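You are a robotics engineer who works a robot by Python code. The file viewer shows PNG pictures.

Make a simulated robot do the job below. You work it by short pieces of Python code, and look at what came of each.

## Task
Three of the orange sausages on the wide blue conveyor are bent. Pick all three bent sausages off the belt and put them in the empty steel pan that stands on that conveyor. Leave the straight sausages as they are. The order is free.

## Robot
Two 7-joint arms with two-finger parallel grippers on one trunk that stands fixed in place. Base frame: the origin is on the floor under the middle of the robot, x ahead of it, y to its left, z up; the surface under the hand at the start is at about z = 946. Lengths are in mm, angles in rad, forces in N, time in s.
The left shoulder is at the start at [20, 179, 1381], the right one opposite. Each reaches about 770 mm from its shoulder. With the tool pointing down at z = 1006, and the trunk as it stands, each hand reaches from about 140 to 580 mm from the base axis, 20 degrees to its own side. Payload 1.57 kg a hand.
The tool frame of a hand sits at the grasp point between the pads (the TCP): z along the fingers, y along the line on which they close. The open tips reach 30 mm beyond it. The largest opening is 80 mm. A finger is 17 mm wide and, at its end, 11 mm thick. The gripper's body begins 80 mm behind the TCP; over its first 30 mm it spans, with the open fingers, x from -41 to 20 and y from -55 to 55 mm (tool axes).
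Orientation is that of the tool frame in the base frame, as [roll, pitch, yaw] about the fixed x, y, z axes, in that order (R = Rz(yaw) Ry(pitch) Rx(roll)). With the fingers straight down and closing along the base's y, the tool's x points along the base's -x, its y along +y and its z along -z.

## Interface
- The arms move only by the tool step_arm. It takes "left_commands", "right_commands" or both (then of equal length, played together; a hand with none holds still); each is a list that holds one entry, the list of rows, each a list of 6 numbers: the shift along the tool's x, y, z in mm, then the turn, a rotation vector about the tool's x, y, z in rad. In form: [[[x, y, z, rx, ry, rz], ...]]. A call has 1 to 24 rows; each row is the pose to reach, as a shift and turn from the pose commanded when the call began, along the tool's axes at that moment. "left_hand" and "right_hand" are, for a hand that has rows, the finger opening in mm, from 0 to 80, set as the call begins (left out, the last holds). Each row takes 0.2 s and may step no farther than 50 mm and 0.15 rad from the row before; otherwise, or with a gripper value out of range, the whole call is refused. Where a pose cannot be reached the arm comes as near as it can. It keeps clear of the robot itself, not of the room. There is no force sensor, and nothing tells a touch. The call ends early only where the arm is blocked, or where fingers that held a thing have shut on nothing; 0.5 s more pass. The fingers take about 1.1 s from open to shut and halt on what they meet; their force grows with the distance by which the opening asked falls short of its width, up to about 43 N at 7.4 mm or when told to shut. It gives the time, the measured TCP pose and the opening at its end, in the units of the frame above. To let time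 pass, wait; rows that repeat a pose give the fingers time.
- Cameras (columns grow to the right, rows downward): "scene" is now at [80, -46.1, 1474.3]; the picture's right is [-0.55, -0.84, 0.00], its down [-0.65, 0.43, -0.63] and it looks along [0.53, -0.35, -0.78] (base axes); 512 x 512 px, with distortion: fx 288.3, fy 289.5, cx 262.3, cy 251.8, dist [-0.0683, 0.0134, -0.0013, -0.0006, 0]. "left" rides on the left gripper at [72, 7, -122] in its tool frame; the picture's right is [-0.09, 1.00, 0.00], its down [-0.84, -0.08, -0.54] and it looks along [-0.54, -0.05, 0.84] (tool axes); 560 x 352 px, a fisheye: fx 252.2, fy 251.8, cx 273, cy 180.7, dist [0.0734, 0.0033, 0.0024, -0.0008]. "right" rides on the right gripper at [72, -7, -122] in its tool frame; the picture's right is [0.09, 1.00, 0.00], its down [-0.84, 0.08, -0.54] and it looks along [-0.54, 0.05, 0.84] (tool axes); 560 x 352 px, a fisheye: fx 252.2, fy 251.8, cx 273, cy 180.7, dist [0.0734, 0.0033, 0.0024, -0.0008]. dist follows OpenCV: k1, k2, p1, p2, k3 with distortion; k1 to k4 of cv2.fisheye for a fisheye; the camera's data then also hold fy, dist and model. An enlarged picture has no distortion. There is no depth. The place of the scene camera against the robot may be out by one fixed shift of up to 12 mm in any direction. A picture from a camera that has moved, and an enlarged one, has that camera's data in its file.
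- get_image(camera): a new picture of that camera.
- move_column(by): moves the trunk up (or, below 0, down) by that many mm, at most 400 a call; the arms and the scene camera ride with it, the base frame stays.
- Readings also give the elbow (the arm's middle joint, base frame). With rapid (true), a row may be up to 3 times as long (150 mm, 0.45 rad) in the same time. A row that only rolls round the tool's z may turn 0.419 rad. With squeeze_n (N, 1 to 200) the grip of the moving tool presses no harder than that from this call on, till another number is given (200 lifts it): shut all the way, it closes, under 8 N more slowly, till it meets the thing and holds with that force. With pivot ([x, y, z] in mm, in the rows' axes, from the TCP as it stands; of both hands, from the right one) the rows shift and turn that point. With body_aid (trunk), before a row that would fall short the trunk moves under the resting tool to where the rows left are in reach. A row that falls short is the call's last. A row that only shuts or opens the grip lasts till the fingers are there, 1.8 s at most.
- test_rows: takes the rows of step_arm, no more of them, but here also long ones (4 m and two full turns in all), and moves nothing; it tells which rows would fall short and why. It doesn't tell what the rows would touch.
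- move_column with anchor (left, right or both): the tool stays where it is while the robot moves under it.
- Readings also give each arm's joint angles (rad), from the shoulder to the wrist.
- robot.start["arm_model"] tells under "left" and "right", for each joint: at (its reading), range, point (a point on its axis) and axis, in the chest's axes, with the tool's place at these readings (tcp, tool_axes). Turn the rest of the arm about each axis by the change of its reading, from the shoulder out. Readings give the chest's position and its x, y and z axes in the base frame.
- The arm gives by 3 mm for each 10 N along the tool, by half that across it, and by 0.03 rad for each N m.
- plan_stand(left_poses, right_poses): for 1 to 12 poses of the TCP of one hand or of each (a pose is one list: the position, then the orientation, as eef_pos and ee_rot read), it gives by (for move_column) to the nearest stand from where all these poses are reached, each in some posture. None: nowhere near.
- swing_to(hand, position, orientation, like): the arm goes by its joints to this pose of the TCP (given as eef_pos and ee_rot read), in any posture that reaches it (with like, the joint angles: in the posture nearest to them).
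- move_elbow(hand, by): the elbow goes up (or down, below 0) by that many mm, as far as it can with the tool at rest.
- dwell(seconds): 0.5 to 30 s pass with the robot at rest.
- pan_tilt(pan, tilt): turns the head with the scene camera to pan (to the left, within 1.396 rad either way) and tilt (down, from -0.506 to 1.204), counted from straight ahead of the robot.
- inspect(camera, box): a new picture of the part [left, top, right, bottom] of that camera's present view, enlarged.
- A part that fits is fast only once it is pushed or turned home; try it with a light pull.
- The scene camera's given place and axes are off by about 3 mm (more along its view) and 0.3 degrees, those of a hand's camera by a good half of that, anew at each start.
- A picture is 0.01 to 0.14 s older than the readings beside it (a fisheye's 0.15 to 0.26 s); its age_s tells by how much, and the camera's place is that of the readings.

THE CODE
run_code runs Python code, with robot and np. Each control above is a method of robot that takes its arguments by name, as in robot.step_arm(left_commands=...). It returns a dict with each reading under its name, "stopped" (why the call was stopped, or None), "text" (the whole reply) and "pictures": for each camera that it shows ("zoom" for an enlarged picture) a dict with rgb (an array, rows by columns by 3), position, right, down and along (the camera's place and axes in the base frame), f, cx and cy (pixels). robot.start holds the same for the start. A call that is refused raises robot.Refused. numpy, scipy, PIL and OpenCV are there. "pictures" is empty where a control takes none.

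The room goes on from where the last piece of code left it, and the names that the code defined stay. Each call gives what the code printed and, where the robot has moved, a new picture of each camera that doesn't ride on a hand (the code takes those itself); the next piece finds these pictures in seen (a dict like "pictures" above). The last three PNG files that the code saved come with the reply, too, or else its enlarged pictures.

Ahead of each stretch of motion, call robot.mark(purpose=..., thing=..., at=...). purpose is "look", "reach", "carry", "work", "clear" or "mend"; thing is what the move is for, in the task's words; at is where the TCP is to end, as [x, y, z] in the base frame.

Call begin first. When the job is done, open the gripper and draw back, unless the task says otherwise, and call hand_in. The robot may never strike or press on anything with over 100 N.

Request:
begin()

```text
The code runs in /workdir/runs/start0.
t: 0.0
left_eef_pos: [399.3, 33.9, 1267.2]
left_ee_rot: [3.141, 0.0, 3.141]
left_grip_width: 80.1
left_joint angles: [1.67, 0.428, -1.372, 1.672, -1.454, 1.799, -1.874]
left_elbow: [295.2, 274.9, 1412.3]
right_eef_pos: [323.6, -418.0, 1240.3]
right_ee_rot: [-3.141, 0.0, -3.14]
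right_grip_width: 80.0
right_joint angles: [-0.124, 1.817, 0.15, 1.801, 1.813, -1.536, 0.258]
right_elbow: [55.5, -462.6, 1451.3]
trunk travel left (down, up): [-435.0, 135.0]
chest position: [0.0, 0.3, 1382.1]
chest axes: [[1.0, -0.0002, 0.0], [0.0002, 1.0, 0.0], [0.0, 0.0, 1.0]]
head pan, tilt: [-0.583, 0.887]
at 0 s; pictures: scene
```

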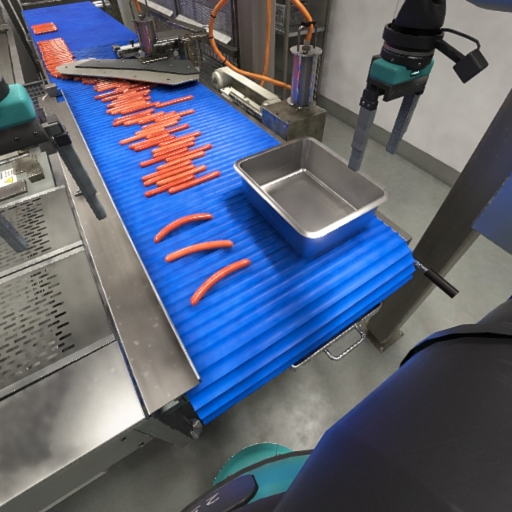

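```python
import numpy as np, cv2
from PIL import Image
s=robot.start
print(s.keys())
print(s['text'])
print({k:v for k,v in s['pictures']['scene'].items() if k!='rgb'})
print(s['arm_model'])
z=robot.inspect(camera='scene',box=[130,180,280,330])
print(z['text']); Z1=z['pictures']['zoom']
print({k:v for k,v in Z1.items() if k!='rgb'}, Z1['rgb'].shape)
Image.fromarray(Z1['rgb']).save('z1.png')
L0=robot.get_image(camera='left')['pictures']['left'];R0=robot.get_image(camera='right')['pictures']['right']
Image.fromarray(L0['rgb']).save('l.png');Image.fromarray(R0['rgb']).save('r.png')
print({k:v for k,v in R0.items() if k!='rgb'})
```

```text
dict_keys(['stopped', 'text', 't', 'left_eef_pos', 'left_ee_rot', 'left_grip_width', 'left_joint angles', 'left_elbow', 'right_eef_pos', 'right_ee_rot', 'right_grip_width', 'right_joint angles', 'right_elbow', 'trunk travel left (down, up)', 'chest position', 'chest axes', 'head pan, tilt', 'pictures', 'arm_model'])
t: 0.0
left_eef_pos: [399.3, 33.9, 1267.2]
left_ee_rot: [3.141, 0.0, 3.141]
left_grip_width: 80.1
left_joint angles: [1.67, 0.428, -1.372, 1.672, -1.454, 1.799, -1.874]
left_elbow: [295.2, 274.9, 1412.3]
right_eef_pos: [323.6, -418.0, 1240.3]
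right_ee_rot: [-3.141, 0.0, -3.14]
right_grip_width: 80.0
right_joint angles: [-0.124, 1.817, 0.15, 1.801, 1.813, -1.536, 0.258]
right_elbow: [55.5, -462.6, 1451.3]
trunk travel left (down, up): [-435.0, 135.0]
chest position: [0.0, 0.3, 1382.1]
chest axes: [[1.0, -0.0002, 0.0], [0.0002, 1.0, 0.0], [0.0, 0.0, 1.0]]
head pan, tilt: [-0.583, 0.887]
{'position': array([  80. ,  -46.1, 1474.3]), 'right': array([-0.55  , -0.8351,  0.    ]), 'down': array([-0.6474,  0.4264, -0.6318]), 'along': array([ 0.5276, -0.3475, -0.7751]), 'f': 288.3, 'cx': 262.3, 'cy': 251.8, 'fy': 289.5, 'dist': array([-0.0683,  0.0134, -0.0013, -0.0006,  0.    ]), 'model': 'radial', 'age_s': 0.1}
{'left': {'at': [1.67011, 0.42708, -1.37096, 1.6715, -1.45351, 1.80031, -1.87431], 'range': [[-1.15192, 2.96706], [-0.40143, 2.56563], [-2.56563, 2.56563], [0.03491, 2.51327], [-2.86234, 2.86234], [-2.00713, 2.00713], [-3.00197, 3.00197]], 'point': [[20.0, 113.2, 0.0], [20.0, 179.2, 0.0], [99.1, 215.4, 7.9], [294.6, 274.6, 33.0], [346.3, 203.8, 55.8], [399.5, 33.9, 97.4], [399.5, 33.9, 42.4]], 'axis': [[0.0, -1.0, 0.0], [-0.0991, 0.0, 0.9951], [-0.9057, -0.4142, -0.0902], [0.1789, -0.1807, -0.9671], [-0.2912, 0.9292, -0.2275], [0.9542, 0.299, -0.0003], [0.0002, 0.0001, 1.0]], 'slides': [False, False, False, False, False, False, False], 'tcp': [399.5, 33.9, -112.6], 'tool_axes': [[-1.0, -0.0001, 0.0002], [-0.0001, 1.0, -0.0001], [-0.0002, -0.0001, -1.0]]}, 'right': {'at': [-0.12444, 1.81619, 0.14975, 1.80031, 1.8127, -1.53606, 0.25901], 'range': [[-1.15192, 2.96706], [-0.40143, 2.56563], [-2.56563, 2.56563], [0.03491, 2.51327], [-2.86234, 2.86234], [-2.00713, 2.00713], [-3.00197, 3.00197]], 'point': [[20.0, -113.2, 0.0], [20.0, -179.2, 0.0], [22.6, -264.0, 21.1], [57.1, -460.7, 70.8], [147.4, -465.2, 74.6], [324.0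, -418.4, 68.3], [324.0, -418.4, 13.3]], 'axis': [[0.0, -1.0, 0.0], [-0.9923, 0.0, 0.124], [0.0301, -0.9701, 0.241], [-0.029, 0.2402, 0.9703], [0.9661, 0.256, -0.0345], [0.2561, -0.9666, 0.0], [0.0002, 0.0, -1.0]], 'slides': [False, False, False, False, False, False, False], 'tcp': [324.0, -418.4, -141.7], 'tool_axes': [[-1.0, -0.0001, -0.0002], [-0.0001, 1.0, 0.0], [0.0002, 0.0, -1.0]]}}
3.36 times; it has an f, cx and cy of its own
{'position': array([  80. ,  -46.1, 1474.3]), 'right': array([-0.55  , -0.8351,  0.    ]), 'down': array([-0.6474,  0.4264, -0.6318]), 'along': array([ 0.5276, -0.3475, -0.7751]), 'f': 967.3, 'cx': 452.2, 'cy': 244.4, 'age_s': 0.1} (512, 512, 3)
{'position': array([ 250.9, -424.5, 1361.1]), 'right': array([-0.0928,  0.9957, -0.0014]), 'down': array([0.8371, 0.0788, 0.5414]), 'along': array([ 0.5392,  0.0491, -0.8408]), 'f': 252.2, 'cx': 273.0, 'cy': 180.7, 'fy': 251.8, 'dist': array([ 0.0734,  0.0033,  0.0024, -0.0008]), 'model': 'fisheye', 'age_s': 0.234}
at 0 s; pictures: z1.png, l.png, r.png
```

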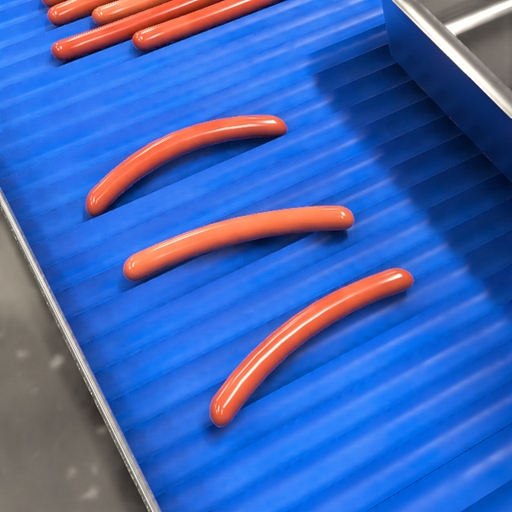

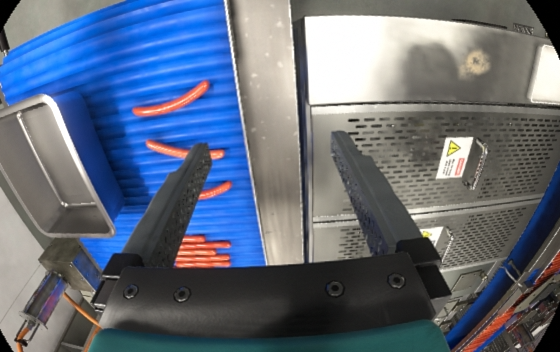

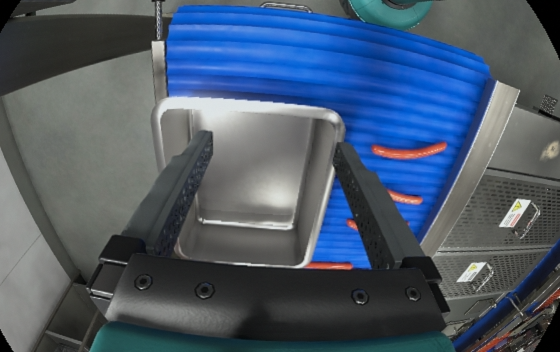

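```python
def zoom(cam,box,name=None):
    z=robot.inspect(camera=cam,box=box)['pictures']['zoom']
    if name: Image.fromarray(z['rgb']).save(name)
    return z
Z2=zoom('scene',[115,90,235,210],'z2.png')
Z3=zoom('scene',[220,110,400,290],'z3.png')
Z4=zoom('scene',[20,10,200,190],'z4.png')
```

```text
at 0 s; pictures: z2.png, z3.png, z4.png
```

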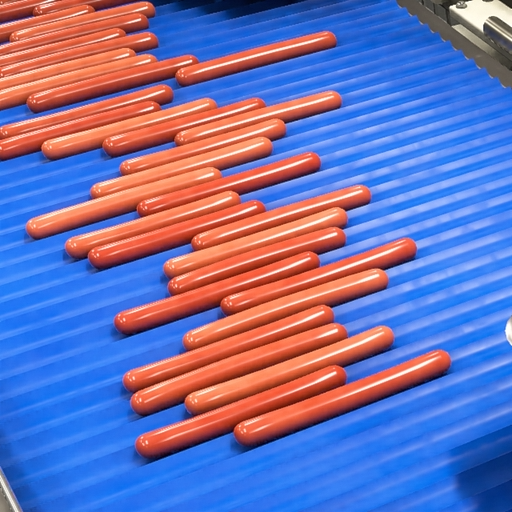

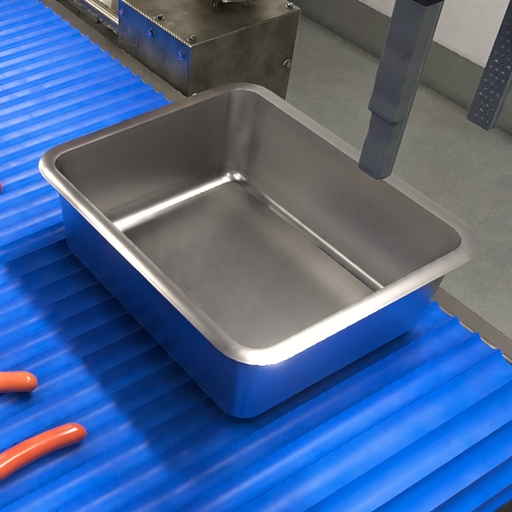

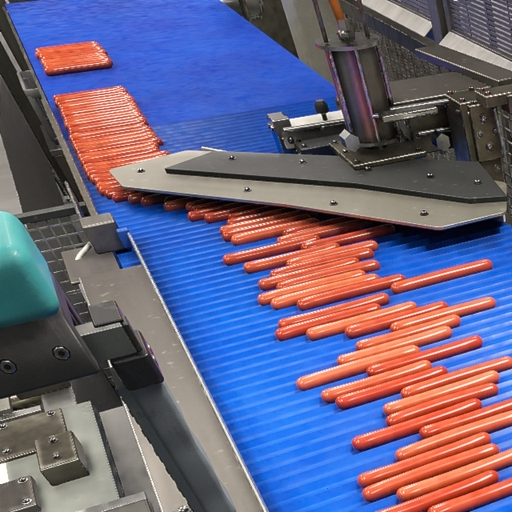

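```python
ZL=zoom('left',[115,70,255,210],'zl.png')
ZR=zoom('right',[330,120,460,250],'zr.png')
ZR2=zoom('right',[140,80,360,290],'zr2.png')
for z in (ZL,ZR,ZR2): print({k:v for k,v in z.items() if k!='rgb'}, z['rgb'].shape)
```

```text
{'position': array([ 329.1,   40.6, 1390.2]), 'right': array([ 9.140e-02,  9.958e-01, -4.000e-04]), 'down': array([ 0.8366, -0.0765,  0.5423]), 'along': array([ 0.5401, -0.0498, -0.8402]), 'f': 837.1, 'cx': 619.8, 'cy': 442.9, 'age_s': 0.168} (560, 560, 3)
{'position': array([ 250.9, -424.5, 1361.1]), 'right': array([-0.0928,  0.9957, -0.0014]), 'down': array([0.8371, 0.0788, 0.5414]), 'along': array([ 0.5392,  0.0491, -0.8408]), 'f': 851.0, 'cx': -195.2, 'cy': 261.8, 'age_s': 0.234} (560, 560, 3)
{'position': array([ 250.9, -424.5, 1361.1]), 'right': array([-0.0928,  0.9957, -0.0014]), 'down': array([0.8371, 0.0788, 0.5414]), 'along': array([ 0.5392,  0.0491, -0.8408]), 'f': 573.8, 'cx': 344.5, 'cy': 267.5, 'age_s': 0.234} (560, 560, 3)
at 0 s; pictures: zl.png, zr.png, zr2.png
```

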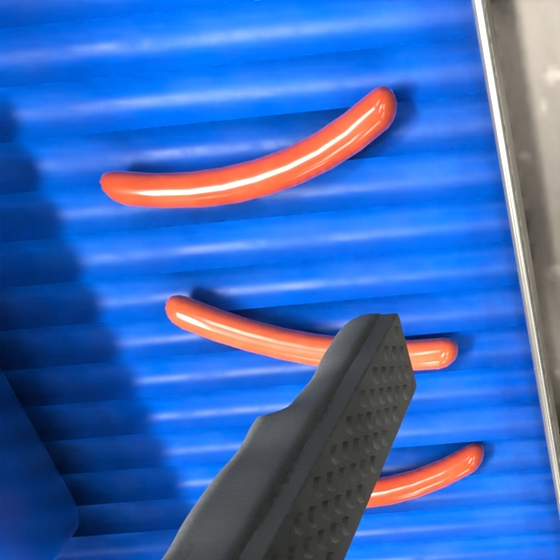

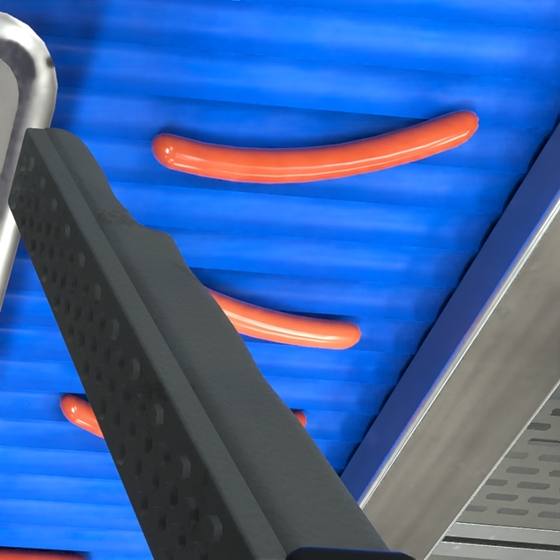

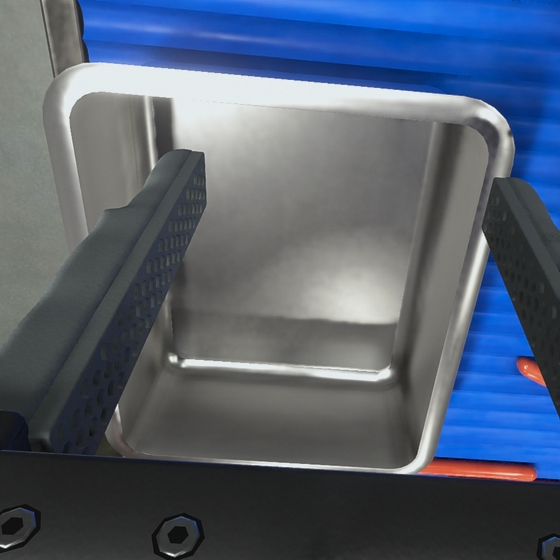

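```python
def ray(p,u,v):
    f=p['f'];fy=p.get('fy',f)
    if 'dist' in p:
        K=np.array([[f,0,p['cx']],[0,fy,p['cy']],[0,0,1.]])
        pt=np.array([[[u,v]]],float)
        if p['model']=='fisheye': x,y=cv2.fisheye.undistortPoints(pt,K,np.array(p['dist'],float))[0,0]
        else: x,y=cv2.undistortPoints(pt,K,np.array(p['dist'],float))[0,0]
    else: x,y=(u-p['cx'])/f,(v-p['cy'])/fy
    d=x*p['right']+y*p['down']+p['along']
    return np.array(p['position'],float),d/np.linalg.norm(d)
def tri(*obs):
    A=np.zeros((3,3));b=np.zeros(3);rs=[ray(*o) for o in obs]
    for o,d in rs:
        M=np.eye(3)-np.outer(d,d);A+=M;b+=M@o
    P=np.linalg.solve(A,b)
    return P.round(1),[round(float(np.linalg.norm(np.cross(P-o,d))),1) for o,d in rs]
def onz(p,u,v,z):
    o,d=ray(p,u,v);return o+d*(z-o[2])/d[2]
def proj(p,P):
    q=np.array(P,float)-p['position'];x,y,z=q@p['right'],q@p['down'],q@p['along']
    return np.array([p['cx']+p['f']*x/z,p['cy']+p.get('fy',p['f'])*y/z])
print('A left',tri((Z1,222,412),(ZL,380,105),(ZR,463,124)), tri((ZL,380,105),(ZR,463,124)))
print('A right',tri((Z1,400,280),(ZL,118,187),(ZR,170,150)), tri((ZL,118,187),(ZR,170,150)))
print('B left',tri((Z1,137,267),(ZL,443,353),(ZR,347,335)))
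print('B right',tri((Z1,341,218),(ZL,180,310)))
print('C left',tri((Z1,97,203),(ZL,471,456)))
print('C right',tri((Z1,275,126),(ZR,75,408)))
def mask(rgb):
    r=rgb.astype(int);return ((r[...,0]>r[...,2]+25)&(r[...,0]>r[...,1]+25)).astype(np.uint8)
from scipy import ndimage as ni
def centerlines(Z,zc,minarea=1500):
    m=ni.binary_fill_holes(ni.binary_closing(mask(Z['rgb']),iterations=2))
    lab,n=ni.label(m);out=[]
    for i in range(1,n+1):
        vv,uu=np.nonzero(lab==i)
        if len(uu)<minarea: continue
        D=((uu-Z['cx'])/Z['f'])[:,None]*Z['right']+((vv-Z['cy'])/Z['f'])[:,None]*Z['down']+Z['along']
        P=Z['position']+D*((zc-Z['position'][2])/D[:,2])[:,None]
        out.append(P)
    return out
for P in centerlines(Z1,955):
    print(len(P),P.mean(0).round(1),P.min(0).round(1),P.max(0).round(1))
    for y in np.arange(P[:,1].min()+5,P[:,1].max(),15):
        q=P[abs(P[:,1]-y)<1];print('   ',round(y,1),round((q[:,0].min()+q[:,0].max())/2,1),round(np.ptp(q[:,0]),1))
print('pan near-left',tri((Z3,250,362),(ZR2,503,112)))
print('pan near-right',tri((Z3,474,250),(ZR2,58,75)))
print('pan far bottom right',tri((Z3,234,177),(ZR2,176,361)))
print('pan far left',tri((Z3,42,160),(ZR2,425,470)))
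```

```text
A left (array([395.1, -84.2, 966.3]), [5.1, 5.5, 3.9]) (array([396.2, -80.7, 965. ]), [3.7, 3.7])
A right (array([ 421.8, -224.7,  965.6]), [4.5, 4.7, 3.1]) (array([ 423.2, -222.1,  964.7]), [3.0, 3.0])
B left (array([528.7, -82.4, 964.7]), [6.3, 5.8, 3.3])
B right (array([ 500.9, -227.6,  949. ]), [1.0, 1.0])
C left (array([626.2, -87. , 932.6]), [2.4, 2.4])
C right (array([ 594.4, -225.3,  967.4]), [0.3, 0.3])
6734 [ 785.2 -191.8  955. ] [ 746.5 -296.2  955. ] [ 855.8 -116.   955. ]
    -291.2 749.6 4.5
    -276.2 754.4 14.0
    -261.2 759.1 24.8
    -246.2 764.5 34.0
    -231.2 769.3 43.6
    -216.2 774.6 53.1
    -201.2 779.9 62.7
    -186.2 784.9 71.8
    -171.2 801.1 59.6
    -156.2 806.3 68.3
    -141.2 811.5 78.0
    -126.2 785.7 25.0
4554 [ 622.5 -156.7  955. ] [ 596.9 -236.9  955. ] [643.4 -79.1 955. ]
    -231.9 608.0 21.4
    -216.9 616.6 24.8
    -201.9 623.7 24.5
    -186.9 628.3 23.2
    -171.9 631.2 22.9
    -156.9 631.6 23.0
    -141.9 630.1 22.7
    -126.9 626.8 22.6
    -111.9 621.7 22.3
    -96.9 613.9 21.9
    -81.9 605.8 17.0
5296 [ 524.2 -157.8  955. ] [ 488.1 -234.6  955. ] [546.6 -80.1 955. ]
    -229.6 498.5 20.6
    -214.6 506.1 23.6
    -199.6 513.6 23.2
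    -184.6 520.0 23.3
    -169.6 525.6 23.3
    -154.6 529.7 22.1
    -139.6 532.7 21.2
    -124.6 534.7 20.8
    -109.6 536.0 20.7
    -94.6 536.1 20.5
6144 [ 423.9 -156.7  955. ] [ 392.9 -240.8  955. ] [443.  -83.2 955. ]
    -235.8 428.6 17.1
    -220.8 431.0 19.2
    -205.8 432.8 18.8
    -190.8 433.1 19.7
    -175.8 432.6 19.5
    -160.8 430.5 19.6
    -145.8 427.3 19.7
    -130.8 422.4 20.0
    -115.8 416.5 20.6
    -100.8 409.4 21.2
    -85.8 401.0 15.6
pan near-left (array([ 341.3, -330.6, 1058. ]), [2.4, 2.4])
pan near-right (array([ 345.3, -570. , 1047.1]), [0.8, 0.8])
pan far bottom right (array([ 614.5, -544. ,  971.1]), [0.6, 0.6])
pan far left (array([ 626.7, -325.5, 1064.4]), [0.5, 0.5])
at 0 s; pictures: none, as the robot has not moved
```

```python
from scipy.spatial.transform import Rotation as Ro, Slerp
R_down=np.diag([-1.,1,-1])
def Rt(yaw,tilt=0):
    # yaw about base z from the standard down pose; tilt: fingers lean outward (+x)
    return Ro.from_euler('y',-tilt).as_matrix()@Ro.from_euler('z',yaw).as_matrix()@R_down
def rpy(R): return Ro.from_matrix(R).as_euler('xyz').tolist()
for yaw in (np.pi/2,-np.pi/2):
  print('tool x',Rt(yaw)[:,0].round(2))
  for t in (0,10,13,16,20):
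    R=Rt(yaw,np.radians(t));P=np.array([627,-158,960.])-24*R[:,2]
    r=robot.plan_stand(right_poses=[list(P)+rpy(R)])
    print(round(yaw,2),t,P.round(),r['text'])
ZS=zoom('scene',[0,170,260,430],'zs.png')
ZL2=zoom('left',[200,0,420,220],'zl2.png')
ZR3=zoom('right',[400,60,560,220],'zr3.png')
```

```text
tool x [-0. -1.  0.]
1.57 0 [ 627. -158.  984.] by: None
1.57 10 [ 623. -158.  984.] by: None
1.57 13 [ 622. -158.  983.] by: None
1.57 16 [ 620. -158.  983.] by: None
1.57 20 [ 619. -158.  983.] by: -200.0
tool x [-0.  1.  0.]
-1.57 0 [ 627. -158.  984.] by: None
-1.57 10 [ 623. -158.  984.] by: None
-1.57 13 [ 622. -158.  983.] by: None
-1.57 16 [ 620. -158.  983.] by: None
-1.57 20 [ 619. -158.  983.] by: -200.0
at 0 s; pictures: scene, zs.png, zl2.png, zr3.png
```

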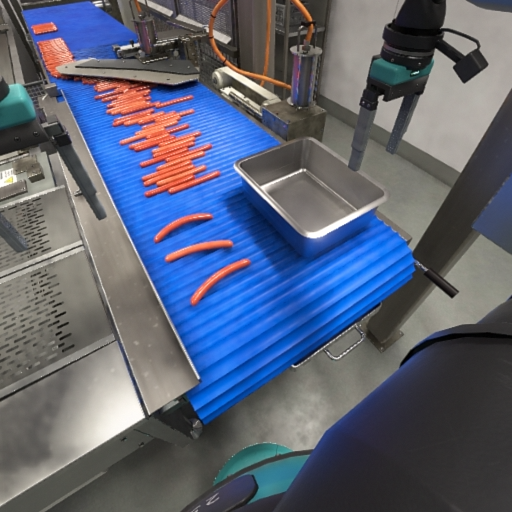

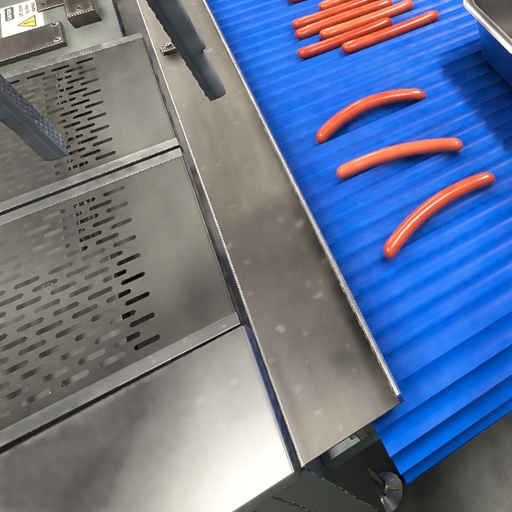

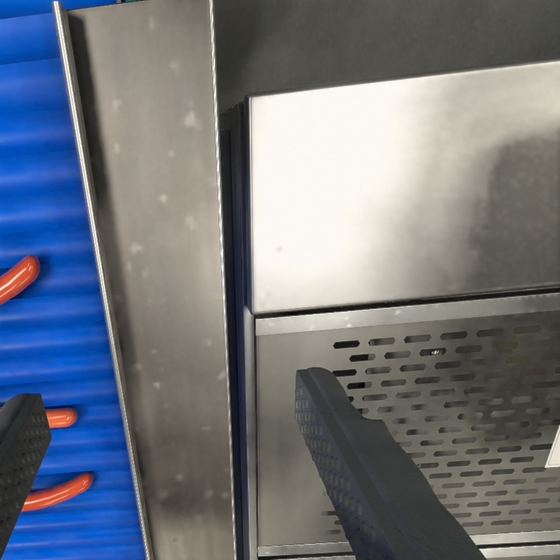

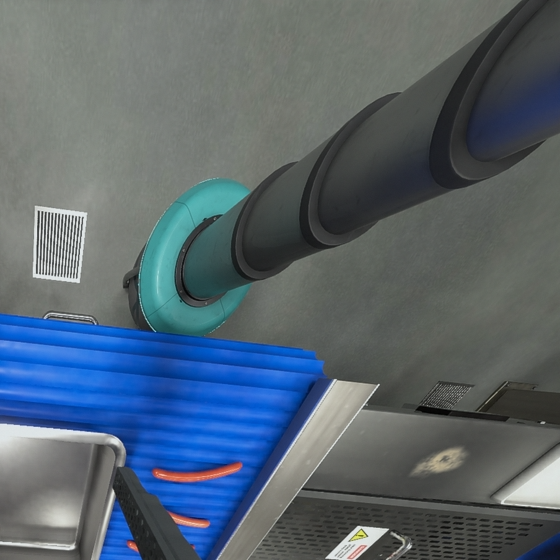

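```python
cmdP=np.array(s['right_eef_pos'],float);cmdR=Ro.from_euler('xyz',s['right_ee_rot']).as_matrix()
def rows(poses,P0=None,R0_=None):
    P0=cmdP if P0 is None else P0;R0_=cmdR if R0_ is None else R0_
    return [[*(R0_.T@(np.array(P,float)-P0)).tolist(),*Ro.from_matrix(R0_.T@R).as_rotvec().tolist()] for P,R in poses]
for yaw in (np.pi/2,-np.pi/2):
    ps=[([450,-160,1172],Rt(yaw))]+[([x,-160,1172],Rt(yaw)) for x in range(540,600,5)]
    print(robot.test_rows(right_commands=[rows(ps)])['text'])
print('rail near right',tri((ZS,401,399),(ZL2,57,4),(ZR3,334,381)))
print('rail near left',tri((ZS,298,468),(ZR3,379,385)))
print('cabinet',tri((ZS,241,324),(ZL2,254,316)))
```

```text
right hand would fall short: row 2, 3, 4, 5, 6, 7, 8, 9, 10, 11, 12, 13 (row 2: joint 1, 2 at its end (1 is at the shoulder); short by 78.0 mm and 0.0 rad; no clear posture reaches the last pose from here; it does with the tool turned by [0.0, -0.262, 0.0] rad about the base axes; with body_aid the robot looks for a place from which the rows are in reach)
right hand would fall short: row 2, 3, 4, 5, 6, 7, 8, 9, 10, 11, 12, 13 (row 2: joint 1, 2 at its end (1 is at the shoulder); short by 78.0 mm and 0.0 rad; no clear posture reaches the last pose from here; it does with the tool turned by [0.0, -0.262, 0.0] rad about the base axes; with body_aid the robot looks for a place from which the rows are in reach)
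rail near right (array([248.7, -27.5, 979.8]), [6.7, 5.0, 3.5])
rail near left (array([247.1,  63.4, 966.1]), [0.1, 0.1])
cabinet (array([507. , 111.9, 794.2]), [4.0, 4.0])
at 0 s; pictures: scene
```

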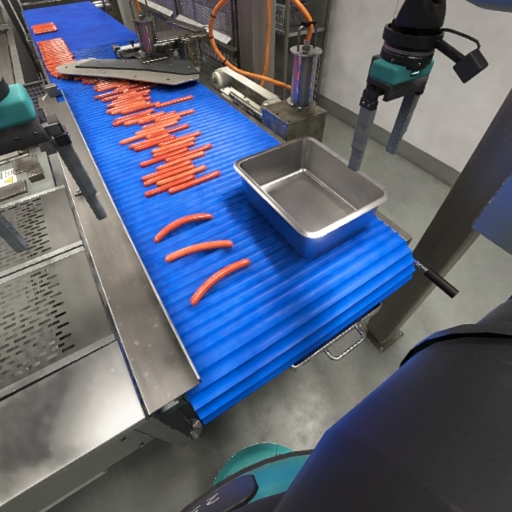

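```python
from scipy.optimize import least_squares
M=s['arm_model']['right']
lo=np.array(M['range'])[:,0];hi=np.array(M['range'])[:,1]
def fk(q,cz=1382.1,full=False):
    R=np.eye(3);t=np.zeros(3);pts=[]
    for i in range(7):
        p=np.array(M['point'][i]);a=np.array(M['axis'][i]);a=a/np.linalg.norm(a)
        pts.append(R@p+t+[0,0,cz])
        Ri=Ro.from_rotvec(a*(q[i]-M['at'][i])).as_matrix()
        t=t+R@(p-Ri@p);R=R@Ri
    P=R@np.array(M['tcp'])+t+[0,0,cz];RR=R@np.array(M['tool_axes']).T
    return (P,RR,np.array(pts)) if full else (P,RR)
def ik(P,R,q0,cz=1382.1,w=1.0):
    def f(q):
        p,r=fk(q,cz);return np.r_[p-P,300*Ro.from_matrix(r@R.T).as_rotvec(),w*(q-q0)]
    r=least_squares(f,np.clip(q0,lo+.03,hi-.03),bounds=(lo+.02,hi-.02))
    return r.x,np.linalg.norm(r.fun[:6])
q_start=np.array(s['right_joint angles'])
qm=np.array([1.67,0.7,-1.372,1.5,-1.454,1.799,-0.5])
rng=np.random.default_rng(0)
for yaw in (np.pi/2,):
    sols=[]
    for k in range(60):
        q0=rng.uniform(lo,hi);q0[0]=rng.uniform(1.2,2.2);q0[1]=0.8
        q,e=ik(np.array([425,-160,1200.]),Rt(yaw),q0)
        if e<1: sols.append(q)
    for q in sorted(sols,key=lambda q:np.abs(q-q_start).sum())[:25]: print(q.round(2),fk(q,full=True)[2][3].round())
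for x in (550,560,565,570,575,580):
    print(x,robot.plan_stand(right_poses=[[x,-160,984]+rpy(Rt(np.pi/2))])['text'])
```

```text
[ 1.19  0.67 -0.94  1.73  1.32 -1.99 -0.65] [ 252. -341. 1308.]
[ 1.19  0.67 -0.94  1.73  1.32 -1.99 -0.65] [ 252. -341. 1308.]
[ 1.19  0.67 -0.94  1.73  1.32 -1.99 -0.65] [ 252. -341. 1308.]
[ 1.19  0.67 -0.94  1.73  1.32 -1.99 -0.65] [ 252. -341. 1308.]
[ 1.19  0.67 -0.94  1.73  1.32 -1.99 -0.65] [ 252. -341. 1308.]
[ 1.19  0.67 -0.94  1.73  1.32 -1.99 -0.65] [ 252. -341. 1308.]
[ 1.31  0.72 -1.11  1.73  1.41 -1.88 -0.63] [ 251. -352. 1333.]
[ 1.37  0.74 -1.2   1.73  1.46 -1.82 -0.62] [ 250. -356. 1346.]
[ 1.39  0.74 -1.22  1.73  1.47 -1.81 -0.62] [ 250. -357. 1349.]
[ 1.41  0.75 -1.25  1.73  1.48 -1.79 -0.62] [ 250. -358. 1353.]
[ 1.56  0.77 -1.46  1.73  1.58 -1.67 -0.61] [ 248. -362. 1382.]
[ 1.85  0.75 -1.86  1.73  1.76 -1.45 -0.63] [ 244. -359. 1438.]
[ 2.15  0.63 -2.29  1.73  2.   -1.18 -0.72] [ 239. -333. 1501.]
[ 2.24  0.55 -2.45  1.73  2.12 -1.07 -0.78] [ 236. -315. 1525.]
[ 1.19  0.67 -0.94  1.73 -1.82  1.99  2.49] [ 252. -341. 1308.]
[ 1.31  0.72 -1.12  1.73 -1.72  1.87  2.51] [ 251. -352. 1334.]
[ 1.33  0.73 -1.15  1.73 -1.71  1.86  2.52] [ 251. -354. 1338.]
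[ 1.39  0.75 -1.23  1.73 -1.67  1.8   2.52] [ 250. -357. 1350.]
[ 1.54  0.77 -1.43  1.73 -1.57  1.69  2.53] [ 248. -362. 1379.]
[ 1.6   0.78 -1.52  1.73 -1.54  1.64  2.53] [ 248. -363. 1391.]
[ 2.2   0.58 -2.38  1.73 -1.08  1.12  2.39] [ 237. -324. 1515.]
[ 2.29  0.49 -2.55  1.73 -0.93  1.01  2.3 ] [ 234. -301. 1540.]
[ 2.29  0.49 -2.55  1.73 -0.93  1.01  2.3 ] [ 234. -301. 1540.]
[ 2.29  0.49 -2.55  1.73 -0.93  1.01  2.3 ] [ 234. -301. 1540.]
550 by: -200.0
560 by: None
565 by: None
570 by: None
575 by: None
580 by: None
at 0 s; pictures: scene
```

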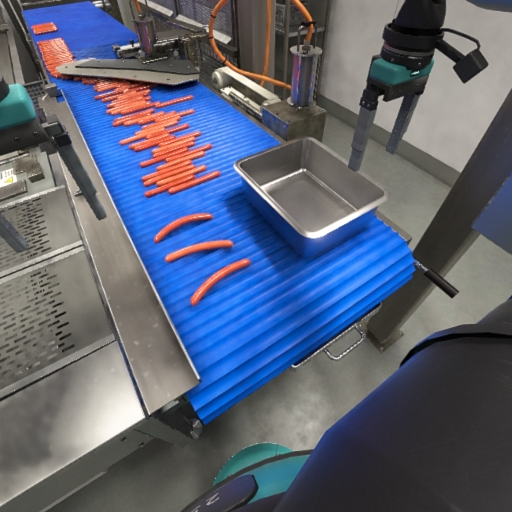

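```python
LP=np.array(s['left_eef_pos'],float);LR=Ro.from_euler('xyz',s['left_ee_rot']).as_matrix()
xs=list(range(540,600,4))
ps=[([450,160,1172],Rt(0))]+[([x,160,1172],Rt(0)) for x in xs]
print(list(enumerate(xs,2)))
print(robot.test_rows(left_commands=[rows(ps,LP,LR)])['text'])
for zt in (1240,1200):
    qg,e=ik(np.array([425,-160,zt]),Rt(np.pi/2+0.17),np.array([1.56,0.77,-1.46,1.73,1.58,-1.67,-0.61]))
    print(qg.round(2),e)
    for a in np.linspace(0,1,11):
        P,R,pts=fk(q_start+(qg-q_start)*a,full=True);print(round(a,1),P.round(),R[:,2].round(2),pts[3].round())
# can the plain rows get to A from here?
ps=[([425,-160,1100],Rt(np.pi/2+.17)),([425,-160,985],Rt(np.pi/2+.17)),([425,-160,1110],Rt(np.pi/2+.17)),([430,-447,1110],Rt(np.pi/2)),([430,-447,990],Rt(np.pi/2)),([430,-447,1110],Rt(np.pi/2)),([525,-160,1110],Rt(np.pi/2-.25)),([525,-160,985],Rt(np.pi/2-.25))]
print(robot.test_rows(right_commands=[rows(ps)])['text'])
```

```text
[(2, 540), (3, 544), (4, 548), (5, 552), (6, 556), (7, 560), (8, 564), (9, 568), (10, 572), (11, 576), (12, 580), (13, 584), (14, 588), (15, 592), (16, 596)]
left hand would fall short: row 14, 15, 16 (row 14: the arm is stretched; short by 6.0 mm and 0.0 rad; no clear posture reaches the last pose from here; it does with the tool turned by [0.0, -0.262, 0.0] rad about the base axes; with body_aid the robot looks for a place from which the rows are in reach)
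[ 1.63  0.76 -1.42  1.71  1.64 -1.75 -0.78] 0.0012119446083963723
0.0 [ 324. -418. 1241.] [ 0. -0. -1.] [  57. -461. 1453.]
0.1 [ 316. -420. 1222.] [ 0.01  0.08 -1.  ] [  46. -468. 1424.]
0.2 [ 317. -408. 1202.] [ 0.01  0.17 -0.99] [  46. -470. 1394.]
0.3 [ 325. -386. 1185.] [ 0.01  0.24 -0.97] [  56. -469. 1365.]
0.4 [ 339. -355. 1174.] [-0.01  0.3  -0.95] [  76. -464. 1342.]
0.5 [ 356. -318. 1169.] [-0.03  0.34 -0.94] [ 103. -454. 1327.]
0.6 [ 373. -280. 1173.] [-0.06  0.34 -0.94] [ 135. -441. 1321.]
0.7 [ 390. -242. 1182.] [-0.07  0.31 -0.95] [ 169. -425. 1325.]
0.8 [ 403. -208. 1198.] [-0.08  0.24 -0.97] [ 201. -405. 1341.]
0.9 [ 415. -180. 1217.] [-0.05  0.13 -0.99] [ 229. -383. 1366.]
1.0 [ 425. -160. 1240.] [ 0. -0. -1.] [ 250. -360. 1400.]
[ 1.56  0.77 -1.46  1.73  1.58 -1.67 -0.78] 0.0009389981354102361
0.0 [ 324. -418. 1241.] [ 0. -0. -1.] [  57. -461. 1453.]
0.1 [ 316. -420. 1219.] [ 0.01  0.08 -1.  ] [  47. -468. 1424.]
0.2 [ 316. -410. 1196.] [ 0.01  0.16 -0.99] [  46. -470. 1394.]
0.3 [ 323. -387. 1176.] [ 0.    0.23 -0.97] [  56. -469. 1365.]
0.4 [ 336. -357. 1160.] [-0.01  0.28 -0.96] [  74. -464. 1341.]
0.5 [ 353. -320. 1152.] [-0.03  0.32 -0.95] [ 100. -455. 1325.]
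0.6 [ 370. -281. 1151.] [-0.06  0.32 -0.95] [ 131. -442. 1317.]
0.7 [ 386. -243. 1156.] [-0.07  0.29 -0.95] [ 164. -426. 1319.]
0.8 [ 401. -208. 1167.] [-0.07  0.22 -0.97] [ 196. -407. 1331.]
0.9 [ 413. -180. 1182.] [-0.05  0.13 -0.99] [ 225. -386. 1352.]
1.0 [ 425. -160. 1200.] [ 0. -0. -1.] [ 248. -362. 1383.]
right hand would fall short: row 1, 2, 3, 5, 6, 7, 8 (row 1: joint 1, 2 at its end (1 is at the shoulder); short by 8.0 mm and 0.035 rad; another posture of the arm reaches the last pose; with body_aid the robot looks for a place from which the rows are in reach)
at 0 s; pictures: scene
```

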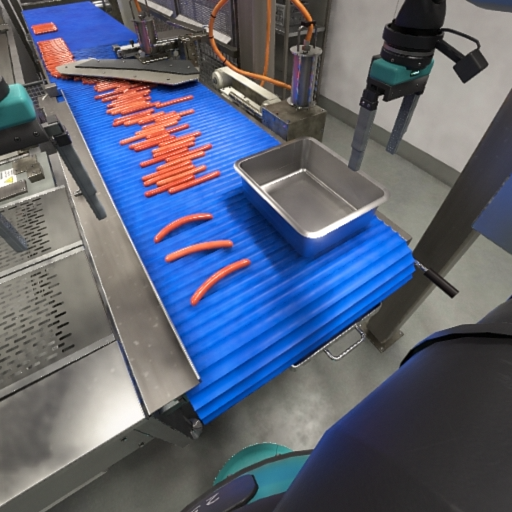

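```python
RA=Rt(np.pi/2+0.175)
robot.mark(purpose='reach',thing='nearest bent sausage',at=[425,-157,984])
r=robot.swing_to(hand='right',position=[425,-157,1225],orientation=rpy(RA),like=[1.6,0.77,-1.44,1.72,1.61,-1.71,-0.78])
print(r['text'])
R1=robot.get_image(camera='right')['pictures']['right'];Image.fromarray(R1['rgb']).save('r.png')
st1=r
```

```text
t: 3.8
left_eef_pos: [399.3, 34.0, 1267.4]
left_ee_rot: [3.141, 0.0, 3.141]
left_grip_width: 80.1
left_joint angles: [1.669, 0.426, -1.368, 1.672, -1.456, 1.803, -1.874]
left_elbow: [294.1, 270.4, 1413.0]
right_eef_pos: [424.2, -156.9, 1226.1]
right_ee_rot: [-3.139, 0.0, -1.399]
right_grip_width: 80.0
right_joint angles: [1.574, 0.756, -1.395, 1.719, 1.599, -1.747, -0.778]
right_elbow: [250.8, -358.5, 1384.1]
trunk travel left (down, up): [-435.0, 135.0]
chest position: [0.0, 0.3, 1382.1]
chest axes: [[1.0, 0.0, 0.0], [0.0, 1.0, 0.0], [0.0, 0.0, 1.0]]
head pan, tilt: [-0.583, 0.887]
at 4 s; pictures: scene, r.png
```

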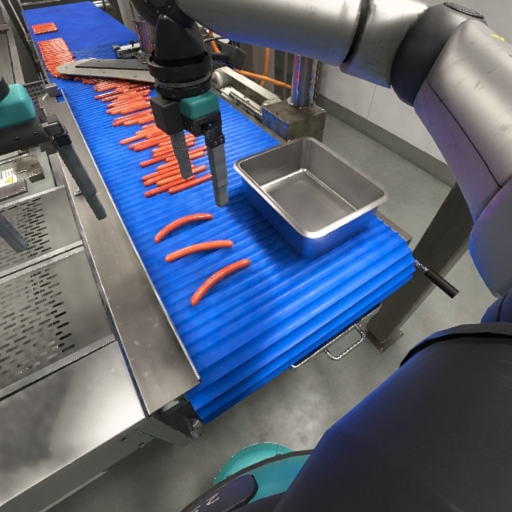

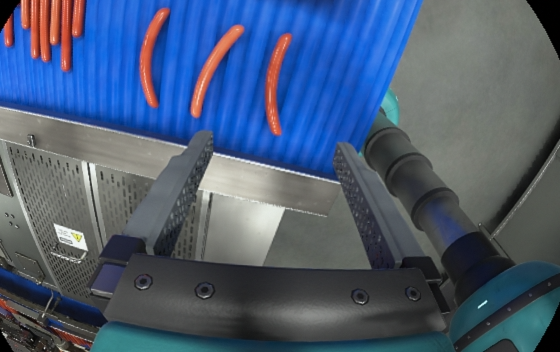

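```python
R1=robot.get_image(camera='right')['pictures']['right']
H1=zoom('right',[130,0,305,150],'h1.png')
H1A=zoom('right',[220,25,340,145]);H1B=zoom('right',[160,15,275,130]);H1C=zoom('right',[100,0,215,115],'h1c.png')
SF=zoom('scene',[150,110,260,220],'sf.png')
print({k:v for k,v in H1.items() if k!='rgb'})
```

```text
{'position': array([ 443.9, -226.9, 1346.9]), 'right': array([-0.9652, -0.2613, -0.0023]), 'down': array([-0.221 ,  0.8114,  0.5411]), 'along': array([-0.1395,  0.5228, -0.8409]), 'f': 640.1, 'cx': 465.3, 'cy': 613.7, 'age_s': 0.225}
at 4 s; pictures: h1.png, h1c.png, sf.png
```

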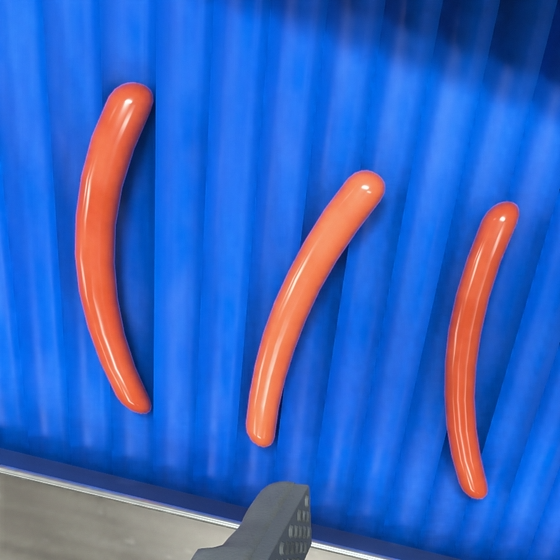

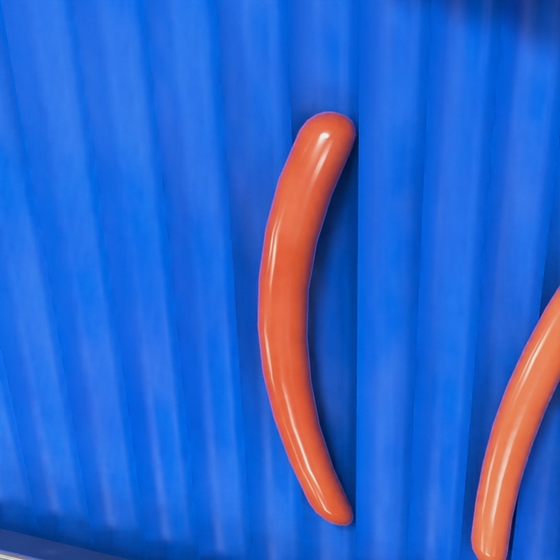

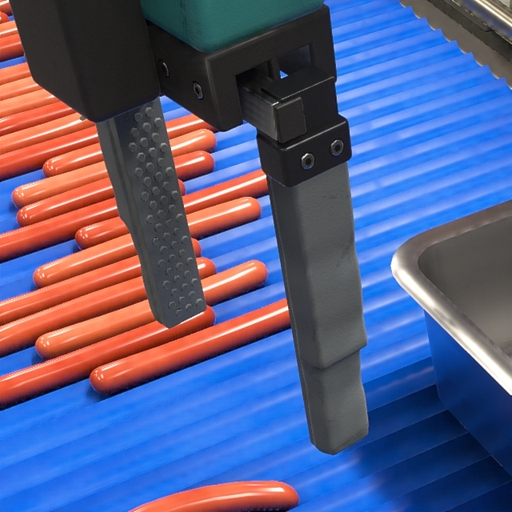

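```python
robot.mark(purpose='reach',thing='nearest bent sausage',at=[425,-157,984])
r=robot.move_column(by=-170);print(r['text']);st2=r
R2=robot.get_image(camera='right')['pictures']['right'];Image.fromarray(R2['rgb']).save('r.png')
```

```text
t: 6.6
left_eef_pos: [399.2, 34.1, 1100.1]
left_ee_rot: [-3.141, 0.0, 3.141]
left_grip_width: 80.1
left_joint angles: [1.672, 0.428, -1.372, 1.67, -1.452, 1.799, -1.876]
left_elbow: [293.3, 273.5, 1245.7]
right_eef_pos: [424.5, -157.3, 1056.3]
right_ee_rot: [-3.139, 0.0, -1.399]
right_grip_width: 80.0
right_joint angles: [1.574, 0.756, -1.393, 1.719, 1.599, -1.747, -0.778]
right_elbow: [250.6, -360.5, 1218.3]
trunk travel left (down, up): [-265.0, 305.0]
chest position: [-0.6, -0.4, 1212.0]
chest axes: [[1.0, 0.0, 0.0001], [0.0, 1.0, 0.0], [-0.0001, 0.0, 1.0]]
head pan, tilt: [-0.583, 0.887]
at 7 s; pictures: scene, r.png
```

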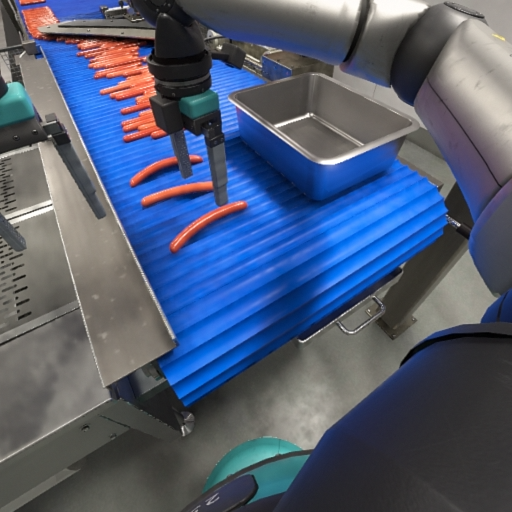

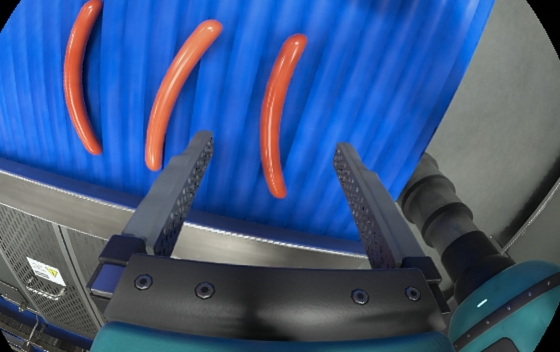

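```python
H2A=zoom('right',[195,25,375,205]);H2B=zoom('right',[105,10,270,180]);H2C=zoom('right',[40,5,140,165])
Z5=zoom('scene',[120,135,260,275],'z5.png')
Z6=zoom('scene',[220,40,440,240],'z6.png')
def contours(Z):
    r=cv2.GaussianBlur(Z['rgb'].astype(np.float32),(0,0),1.0)
    g=r[...,0]-r[...,2]
    m=ni.binary_fill_holes(ni.binary_closing(mask(Z['rgb']),iterations=3))
    m=ni.binary_opening(m,iterations=2)
    cs,_=cv2.findContours(m.astype(np.uint8),cv2.RETR_EXTERNAL,cv2.CHAIN_APPROX_NONE)
    sm=cv2.GaussianBlur(m.astype(np.float32),(0,0),3);gy,gx=np.gradient(sm)
    out=[]
    for c in cs:
        if len(c)<60: continue
        for u,v in c[::6,0]:
            if min(u,v)<9 or u>m.shape[1]-10 or v>m.shape[0]-10: continue
            n=-np.array([gx[v,u],gy[v,u]]);n/=np.linalg.norm(n)+1e-9
            t=np.linspace(-5,7,49)
            pr=ni.map_coordinates(g,[v+t*n[1],u+t*n[0]],order=1)
            if pr[-1]>-50 or pr[0]<60: continue
            pr=ni.map_coordinates(r[...,0],[v+t*n[1],u+t*n[0]],order=1)
            h=(pr[8]+pr[-1])/2
            k=np.nonzero(pr[8:]<h)[0]
            if len(k)==0: continue
            k=k[0]+8
            out.append([u+t[k]*n[0],v+t[k]*n[1]])
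    return np.array(out)
views=[('s',Z1),('s',Z5),('l',ZL),('r',ZR),('r',H1),('r',H2A),('r',H2B),('r',H2C)]
def curve(p,n=41):
    # p: mid xyz, end1 xyz, end2 xyz (quadratic through them)
    t=np.linspace(-1,1,n)[:,None];m,a,b=p[0:3],p[3:6],p[6:9]
    return m+(b-a)/2*t+((a+b)/2-m)*t*t
def raydist(o,D,C):
    V=C-o
    W=V[None]-(D@V.T)[...,None]*D[:,None,:]
    a=W[:,:-1];e=W[:,1:]-a
    t=np.clip(-(a*e).sum(-1)/(e*e).sum(-1),0,1)
    return np.linalg.norm(a+t[...,None]*e,axis=-1).min(1)
S0=np.array([[425,-155,960,426,-227,960,399,-87,960,9],[524,-156,960,496,-224,960,531,-86,960,9],[626,-157,960,602,-227,960,604,-88,960,9]],float)
data=[]
for vi,(c,Z) in enumerate(views):
    uv=contours(Z);d=np.c_[(uv[:,0]-Z['cx'])/Z['f'],(uv[:,1]-Z['cy'])/Z['f'],np.ones(len(uv))];d/=np.linalg.norm(d,axis=1)[:,None]
    A=np.c_[Z['right'],Z['down'],Z['along']];U,_,Vt=np.linalg.svd(A);A=U@Vt
    ds=np.array([raydist(Z['position'],d@A.T,curve(p)) for p in S0]);k=ds.argmin(0);ok=ds.min(0)<25
    data.append((c,Z['position'],A,d[ok],k[ok]));print(c,ok.sum(),len(ok))
ci={'s':0,'l':1,'r':2};posei=[0,1,2,3,4,5,5,5]
def res(x,split=False):
    S=x[:30].reshape(3,10);E=x[30:48].reshape(3,6);Q=x[48:].reshape(-1,6);out=[]
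    for vi,(c,o,A,d,k) in enumerate(data):
        e=E[ci[c]]+Q[posei[vi]];A2=A@Ro.from_rotvec(e[3:]/1000).as_matrix();o2=o+A@e[:3];D=d@A2.T
        out.append(np.concatenate([(raydist(o2,D[k==j],curve(S[j]))-S[j,9]) for j in range(3) if (k==j).any()]))
    if split: return out
    pri=[E[0,:3]/7,E[0,3:]/5,E[1:,:3].ravel()/1.8,E[1:,3:].ravel()/3,Q[:,:3].ravel()/.6,Q[:,3:].ravel()/1.5,[(np.linalg.norm(p[3:6]-p[:3])-np.linalg.norm(p[6:9]-p[:3])) for p in S]]
    return np.concatenate([np.concatenate(out)/0.8]+pri)
fit=least_squares(res,np.r_[S0.ravel(),np.zeros(18+36)],loss='soft_l1',max_nfev=40)
S=fit.x[:30].reshape(3,10);E=fit.x[30:48].reshape(3,6)
np.set_printoptions(suppress=True,linewidth=150)
print(S.round(1));print(E.round(1));print(fit.x[48:].reshape(-1,6).round(1));print([(round(o.mean(),2),round(o.std(),2)) for o in res(fit.x,True)])
```

```text
s 220 273
s 203 224
l 213 213
r 171 171
r 314 314
r 194 194
r 219 219
r 169 169
[[ 425.3 -149.3  966.2  423.6 -221.6  966.2  398.2  -82.   966.2    8.4]
 [ 521.  -151.2  967.1  491.5 -216.6  966.4  530.8  -80.3  964.6    8.4]
 [ 621.2 -150.1  968.7  604.5 -221.2  961.6  604.9  -78.8  961.4    8. ]]
[[-7.5 -0.7 -8.8 -2.4  2.5  1. ]
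 [-0.2 -1.1 -0.7  1.1 -1.8  1.7]
 [ 0.9  2.1  1.8 -1.7  0.9 -1.2]]
[[-0.3 -0.3  0.6 -0.9  0.2 -0.3]
 [ 0.3  0.3 -0.7  0.6 -0.   0.4]
 [-0.  -0.1 -0.1  0.3 -0.4  0.4]
 [-0.   0.3  0.  -1.1  0.   0.8]
 [ 0.1 -0.6  1.   0.3  1.  -0.5]
 [ 0.   0.4 -0.5  0.2 -0.8 -0.5]]
[(np.float64(-0.18), np.float64(0.44)), (np.float64(-0.27), np.float64(0.49)), (np.float64(0.01), np.float64(0.42)), (np.float64(-0.09), np.float64(0.38)), (np.float64(0.14), np.float64(0.44)), (np.float64(0.1), np.float64(0.41)), (np.float64(0.07), np.float64(0.4)), (np.float64(-0.01), np.float64(0.45))]
at 7 s; pictures: z5.png, z6.png
```

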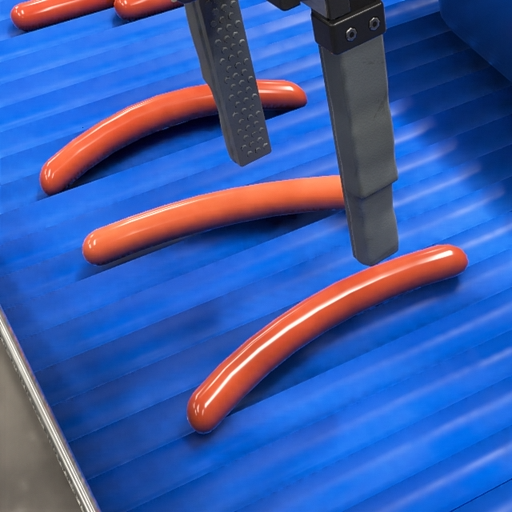

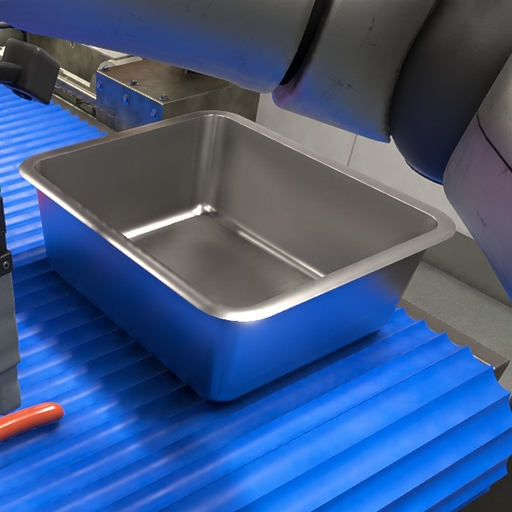

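```python
def corr(Z,c):
    A=np.c_[Z['right'],Z['down'],Z['along']];U,_,Vt=np.linalg.svd(A);A=U@Vt
    e=E[ci[c]];A2=A@Ro.from_rotvec(e[3:]/1000).as_matrix()
    W=dict(Z);W['position']=Z['position']+A@e[:3];W['right'],W['down'],W['along']=A2.T;return W
def projN(p,P):
    q=np.atleast_2d(P)-p['position'];X=np.c_[q@p['right'],q@p['down'],q@p['along']]
    x,y=X[:,0]/X[:,2],X[:,1]/X[:,2]
    if 'dist' in p:
        k=p['dist'];r=np.hypot(x,y)+1e-12
        if p['model']=='fisheye':
            th=np.arctan(r);sc=th*(1+k[0]*th**2+k[1]*th**4+k[2]*th**6+k[3]*th**8)/r;x,y=x*sc,y*sc
        else:
            sc=1+k[0]*r**2+k[1]*r**4;x,y=x*sc+2*k[2]*x*y+k[3]*(r*r+2*x*x),y*sc+k[2]*(r*r+2*y*y)+2*k[3]*x*y
    return np.c_[p['cx']+p['f']*x,p['cy']+p.get('fy',p['f'])*y]
def draw(p,lines,name,col=(0,255,0)):
    im=p['rgb'].copy()
    for L in lines:
        cv2.polylines(im,[np.round(projN(p,np.array(L,float))*16).astype(np.int32)],False,col,1,cv2.LINE_AA,4)
    Image.fromarray(im).save(name)
def pose(st): return np.array(st['right_eef_pos'],float),Ro.from_euler('xyz',st['right_ee_rot']).as_matrix()
def tips(st):
    P,R=pose(st);w=st['right_grip_width']/2
    return [[P+R@np.array([x,sg*y,30]) for x,y in [(-8.5,w),(8.5,w),(8.5,w+11),(-8.5,w+11),(-8.5,w)]] for sg in (1,-1)]
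HT=zoom('right',[180,100,375,200]);ST=zoom('scene',[170,150,240,220])
draw(corr(HT,'r'),tips(st2),'a.png');draw(corr(ST,'s'),tips(st2),'b.png')
def ortho(p,x0,x1,y0,y1,z,sc):
    X,Y=np.meshgrid(np.arange(x0,x1,1/sc),np.arange(y1,y0,-1/sc));uv=projN(p,np.c_[X.ravel(),Y.ravel(),np.full(X.size,z)]).astype(np.float32)
    im=cv2.remap(p['rgb'],uv[:,0].reshape(X.shape),uv[:,1].reshape(X.shape),cv2.INTER_CUBIC)
    for x in range(int(np.ceil(x0/20))*20,x1,20):
        cv2.line(im,(int((x-x0)*sc),0),(int((x-x0)*sc),10),(255,255,255));cv2.putText(im,str(x),(int((x-x0)*sc)-12,22),0,.35,(255,255,255))
    for y in range(int(np.ceil(y0/20))*20,y1,20):
        cv2.line(im,(0,int((y1-y)*sc)),(8,int((y1-y)*sc)),(255,255,255));cv2.putText(im,str(y),(10,int((y1-y)*sc)+4),0,.35,(255,255,255))
    return im
Image.fromarray(ortho(corr(R2,'r'),360,690,-260,-50,958,3)).save('c.png')
z3,z6,zr2=corr(Z3,'s'),corr(Z6,'s'),corr(ZR2,'r')
print('pan near-left',tri((z3,250,362),(zr2,503,112),(z6,238,320)))
print('pan near-right',tri((z3,474,250),(zr2,58,75),(z6,455,229)))
print('pan far bottom right',tri((z3,234,177),(zr2,176,361),(z6,205,208)))
print('pan far left',tri((z3,42,160),(zr2,425,470),(z6,22,163)))
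print('pan far right',tri((z3,243,83),(z6,213,111)))
```

```text
pan near-left (array([ 344.6, -328.7, 1055.6]), [3.0, 2.1, 1.0])
pan near-right (array([ 345.4, -565.9, 1052.3]), [2.1, 0.9, 1.7])
pan far bottom right (array([ 619.4, -542.9,  969.3]), [0.6, 0.9, 0.4])
pan far left (array([ 634.7, -322.6, 1061.5]), [1.4, 1.1, 0.4])
pan far right (array([ 651.6, -567.6, 1053.8]), [1.0, 1.0])
at 7 s; pictures: a.png, b.png, c.png
```

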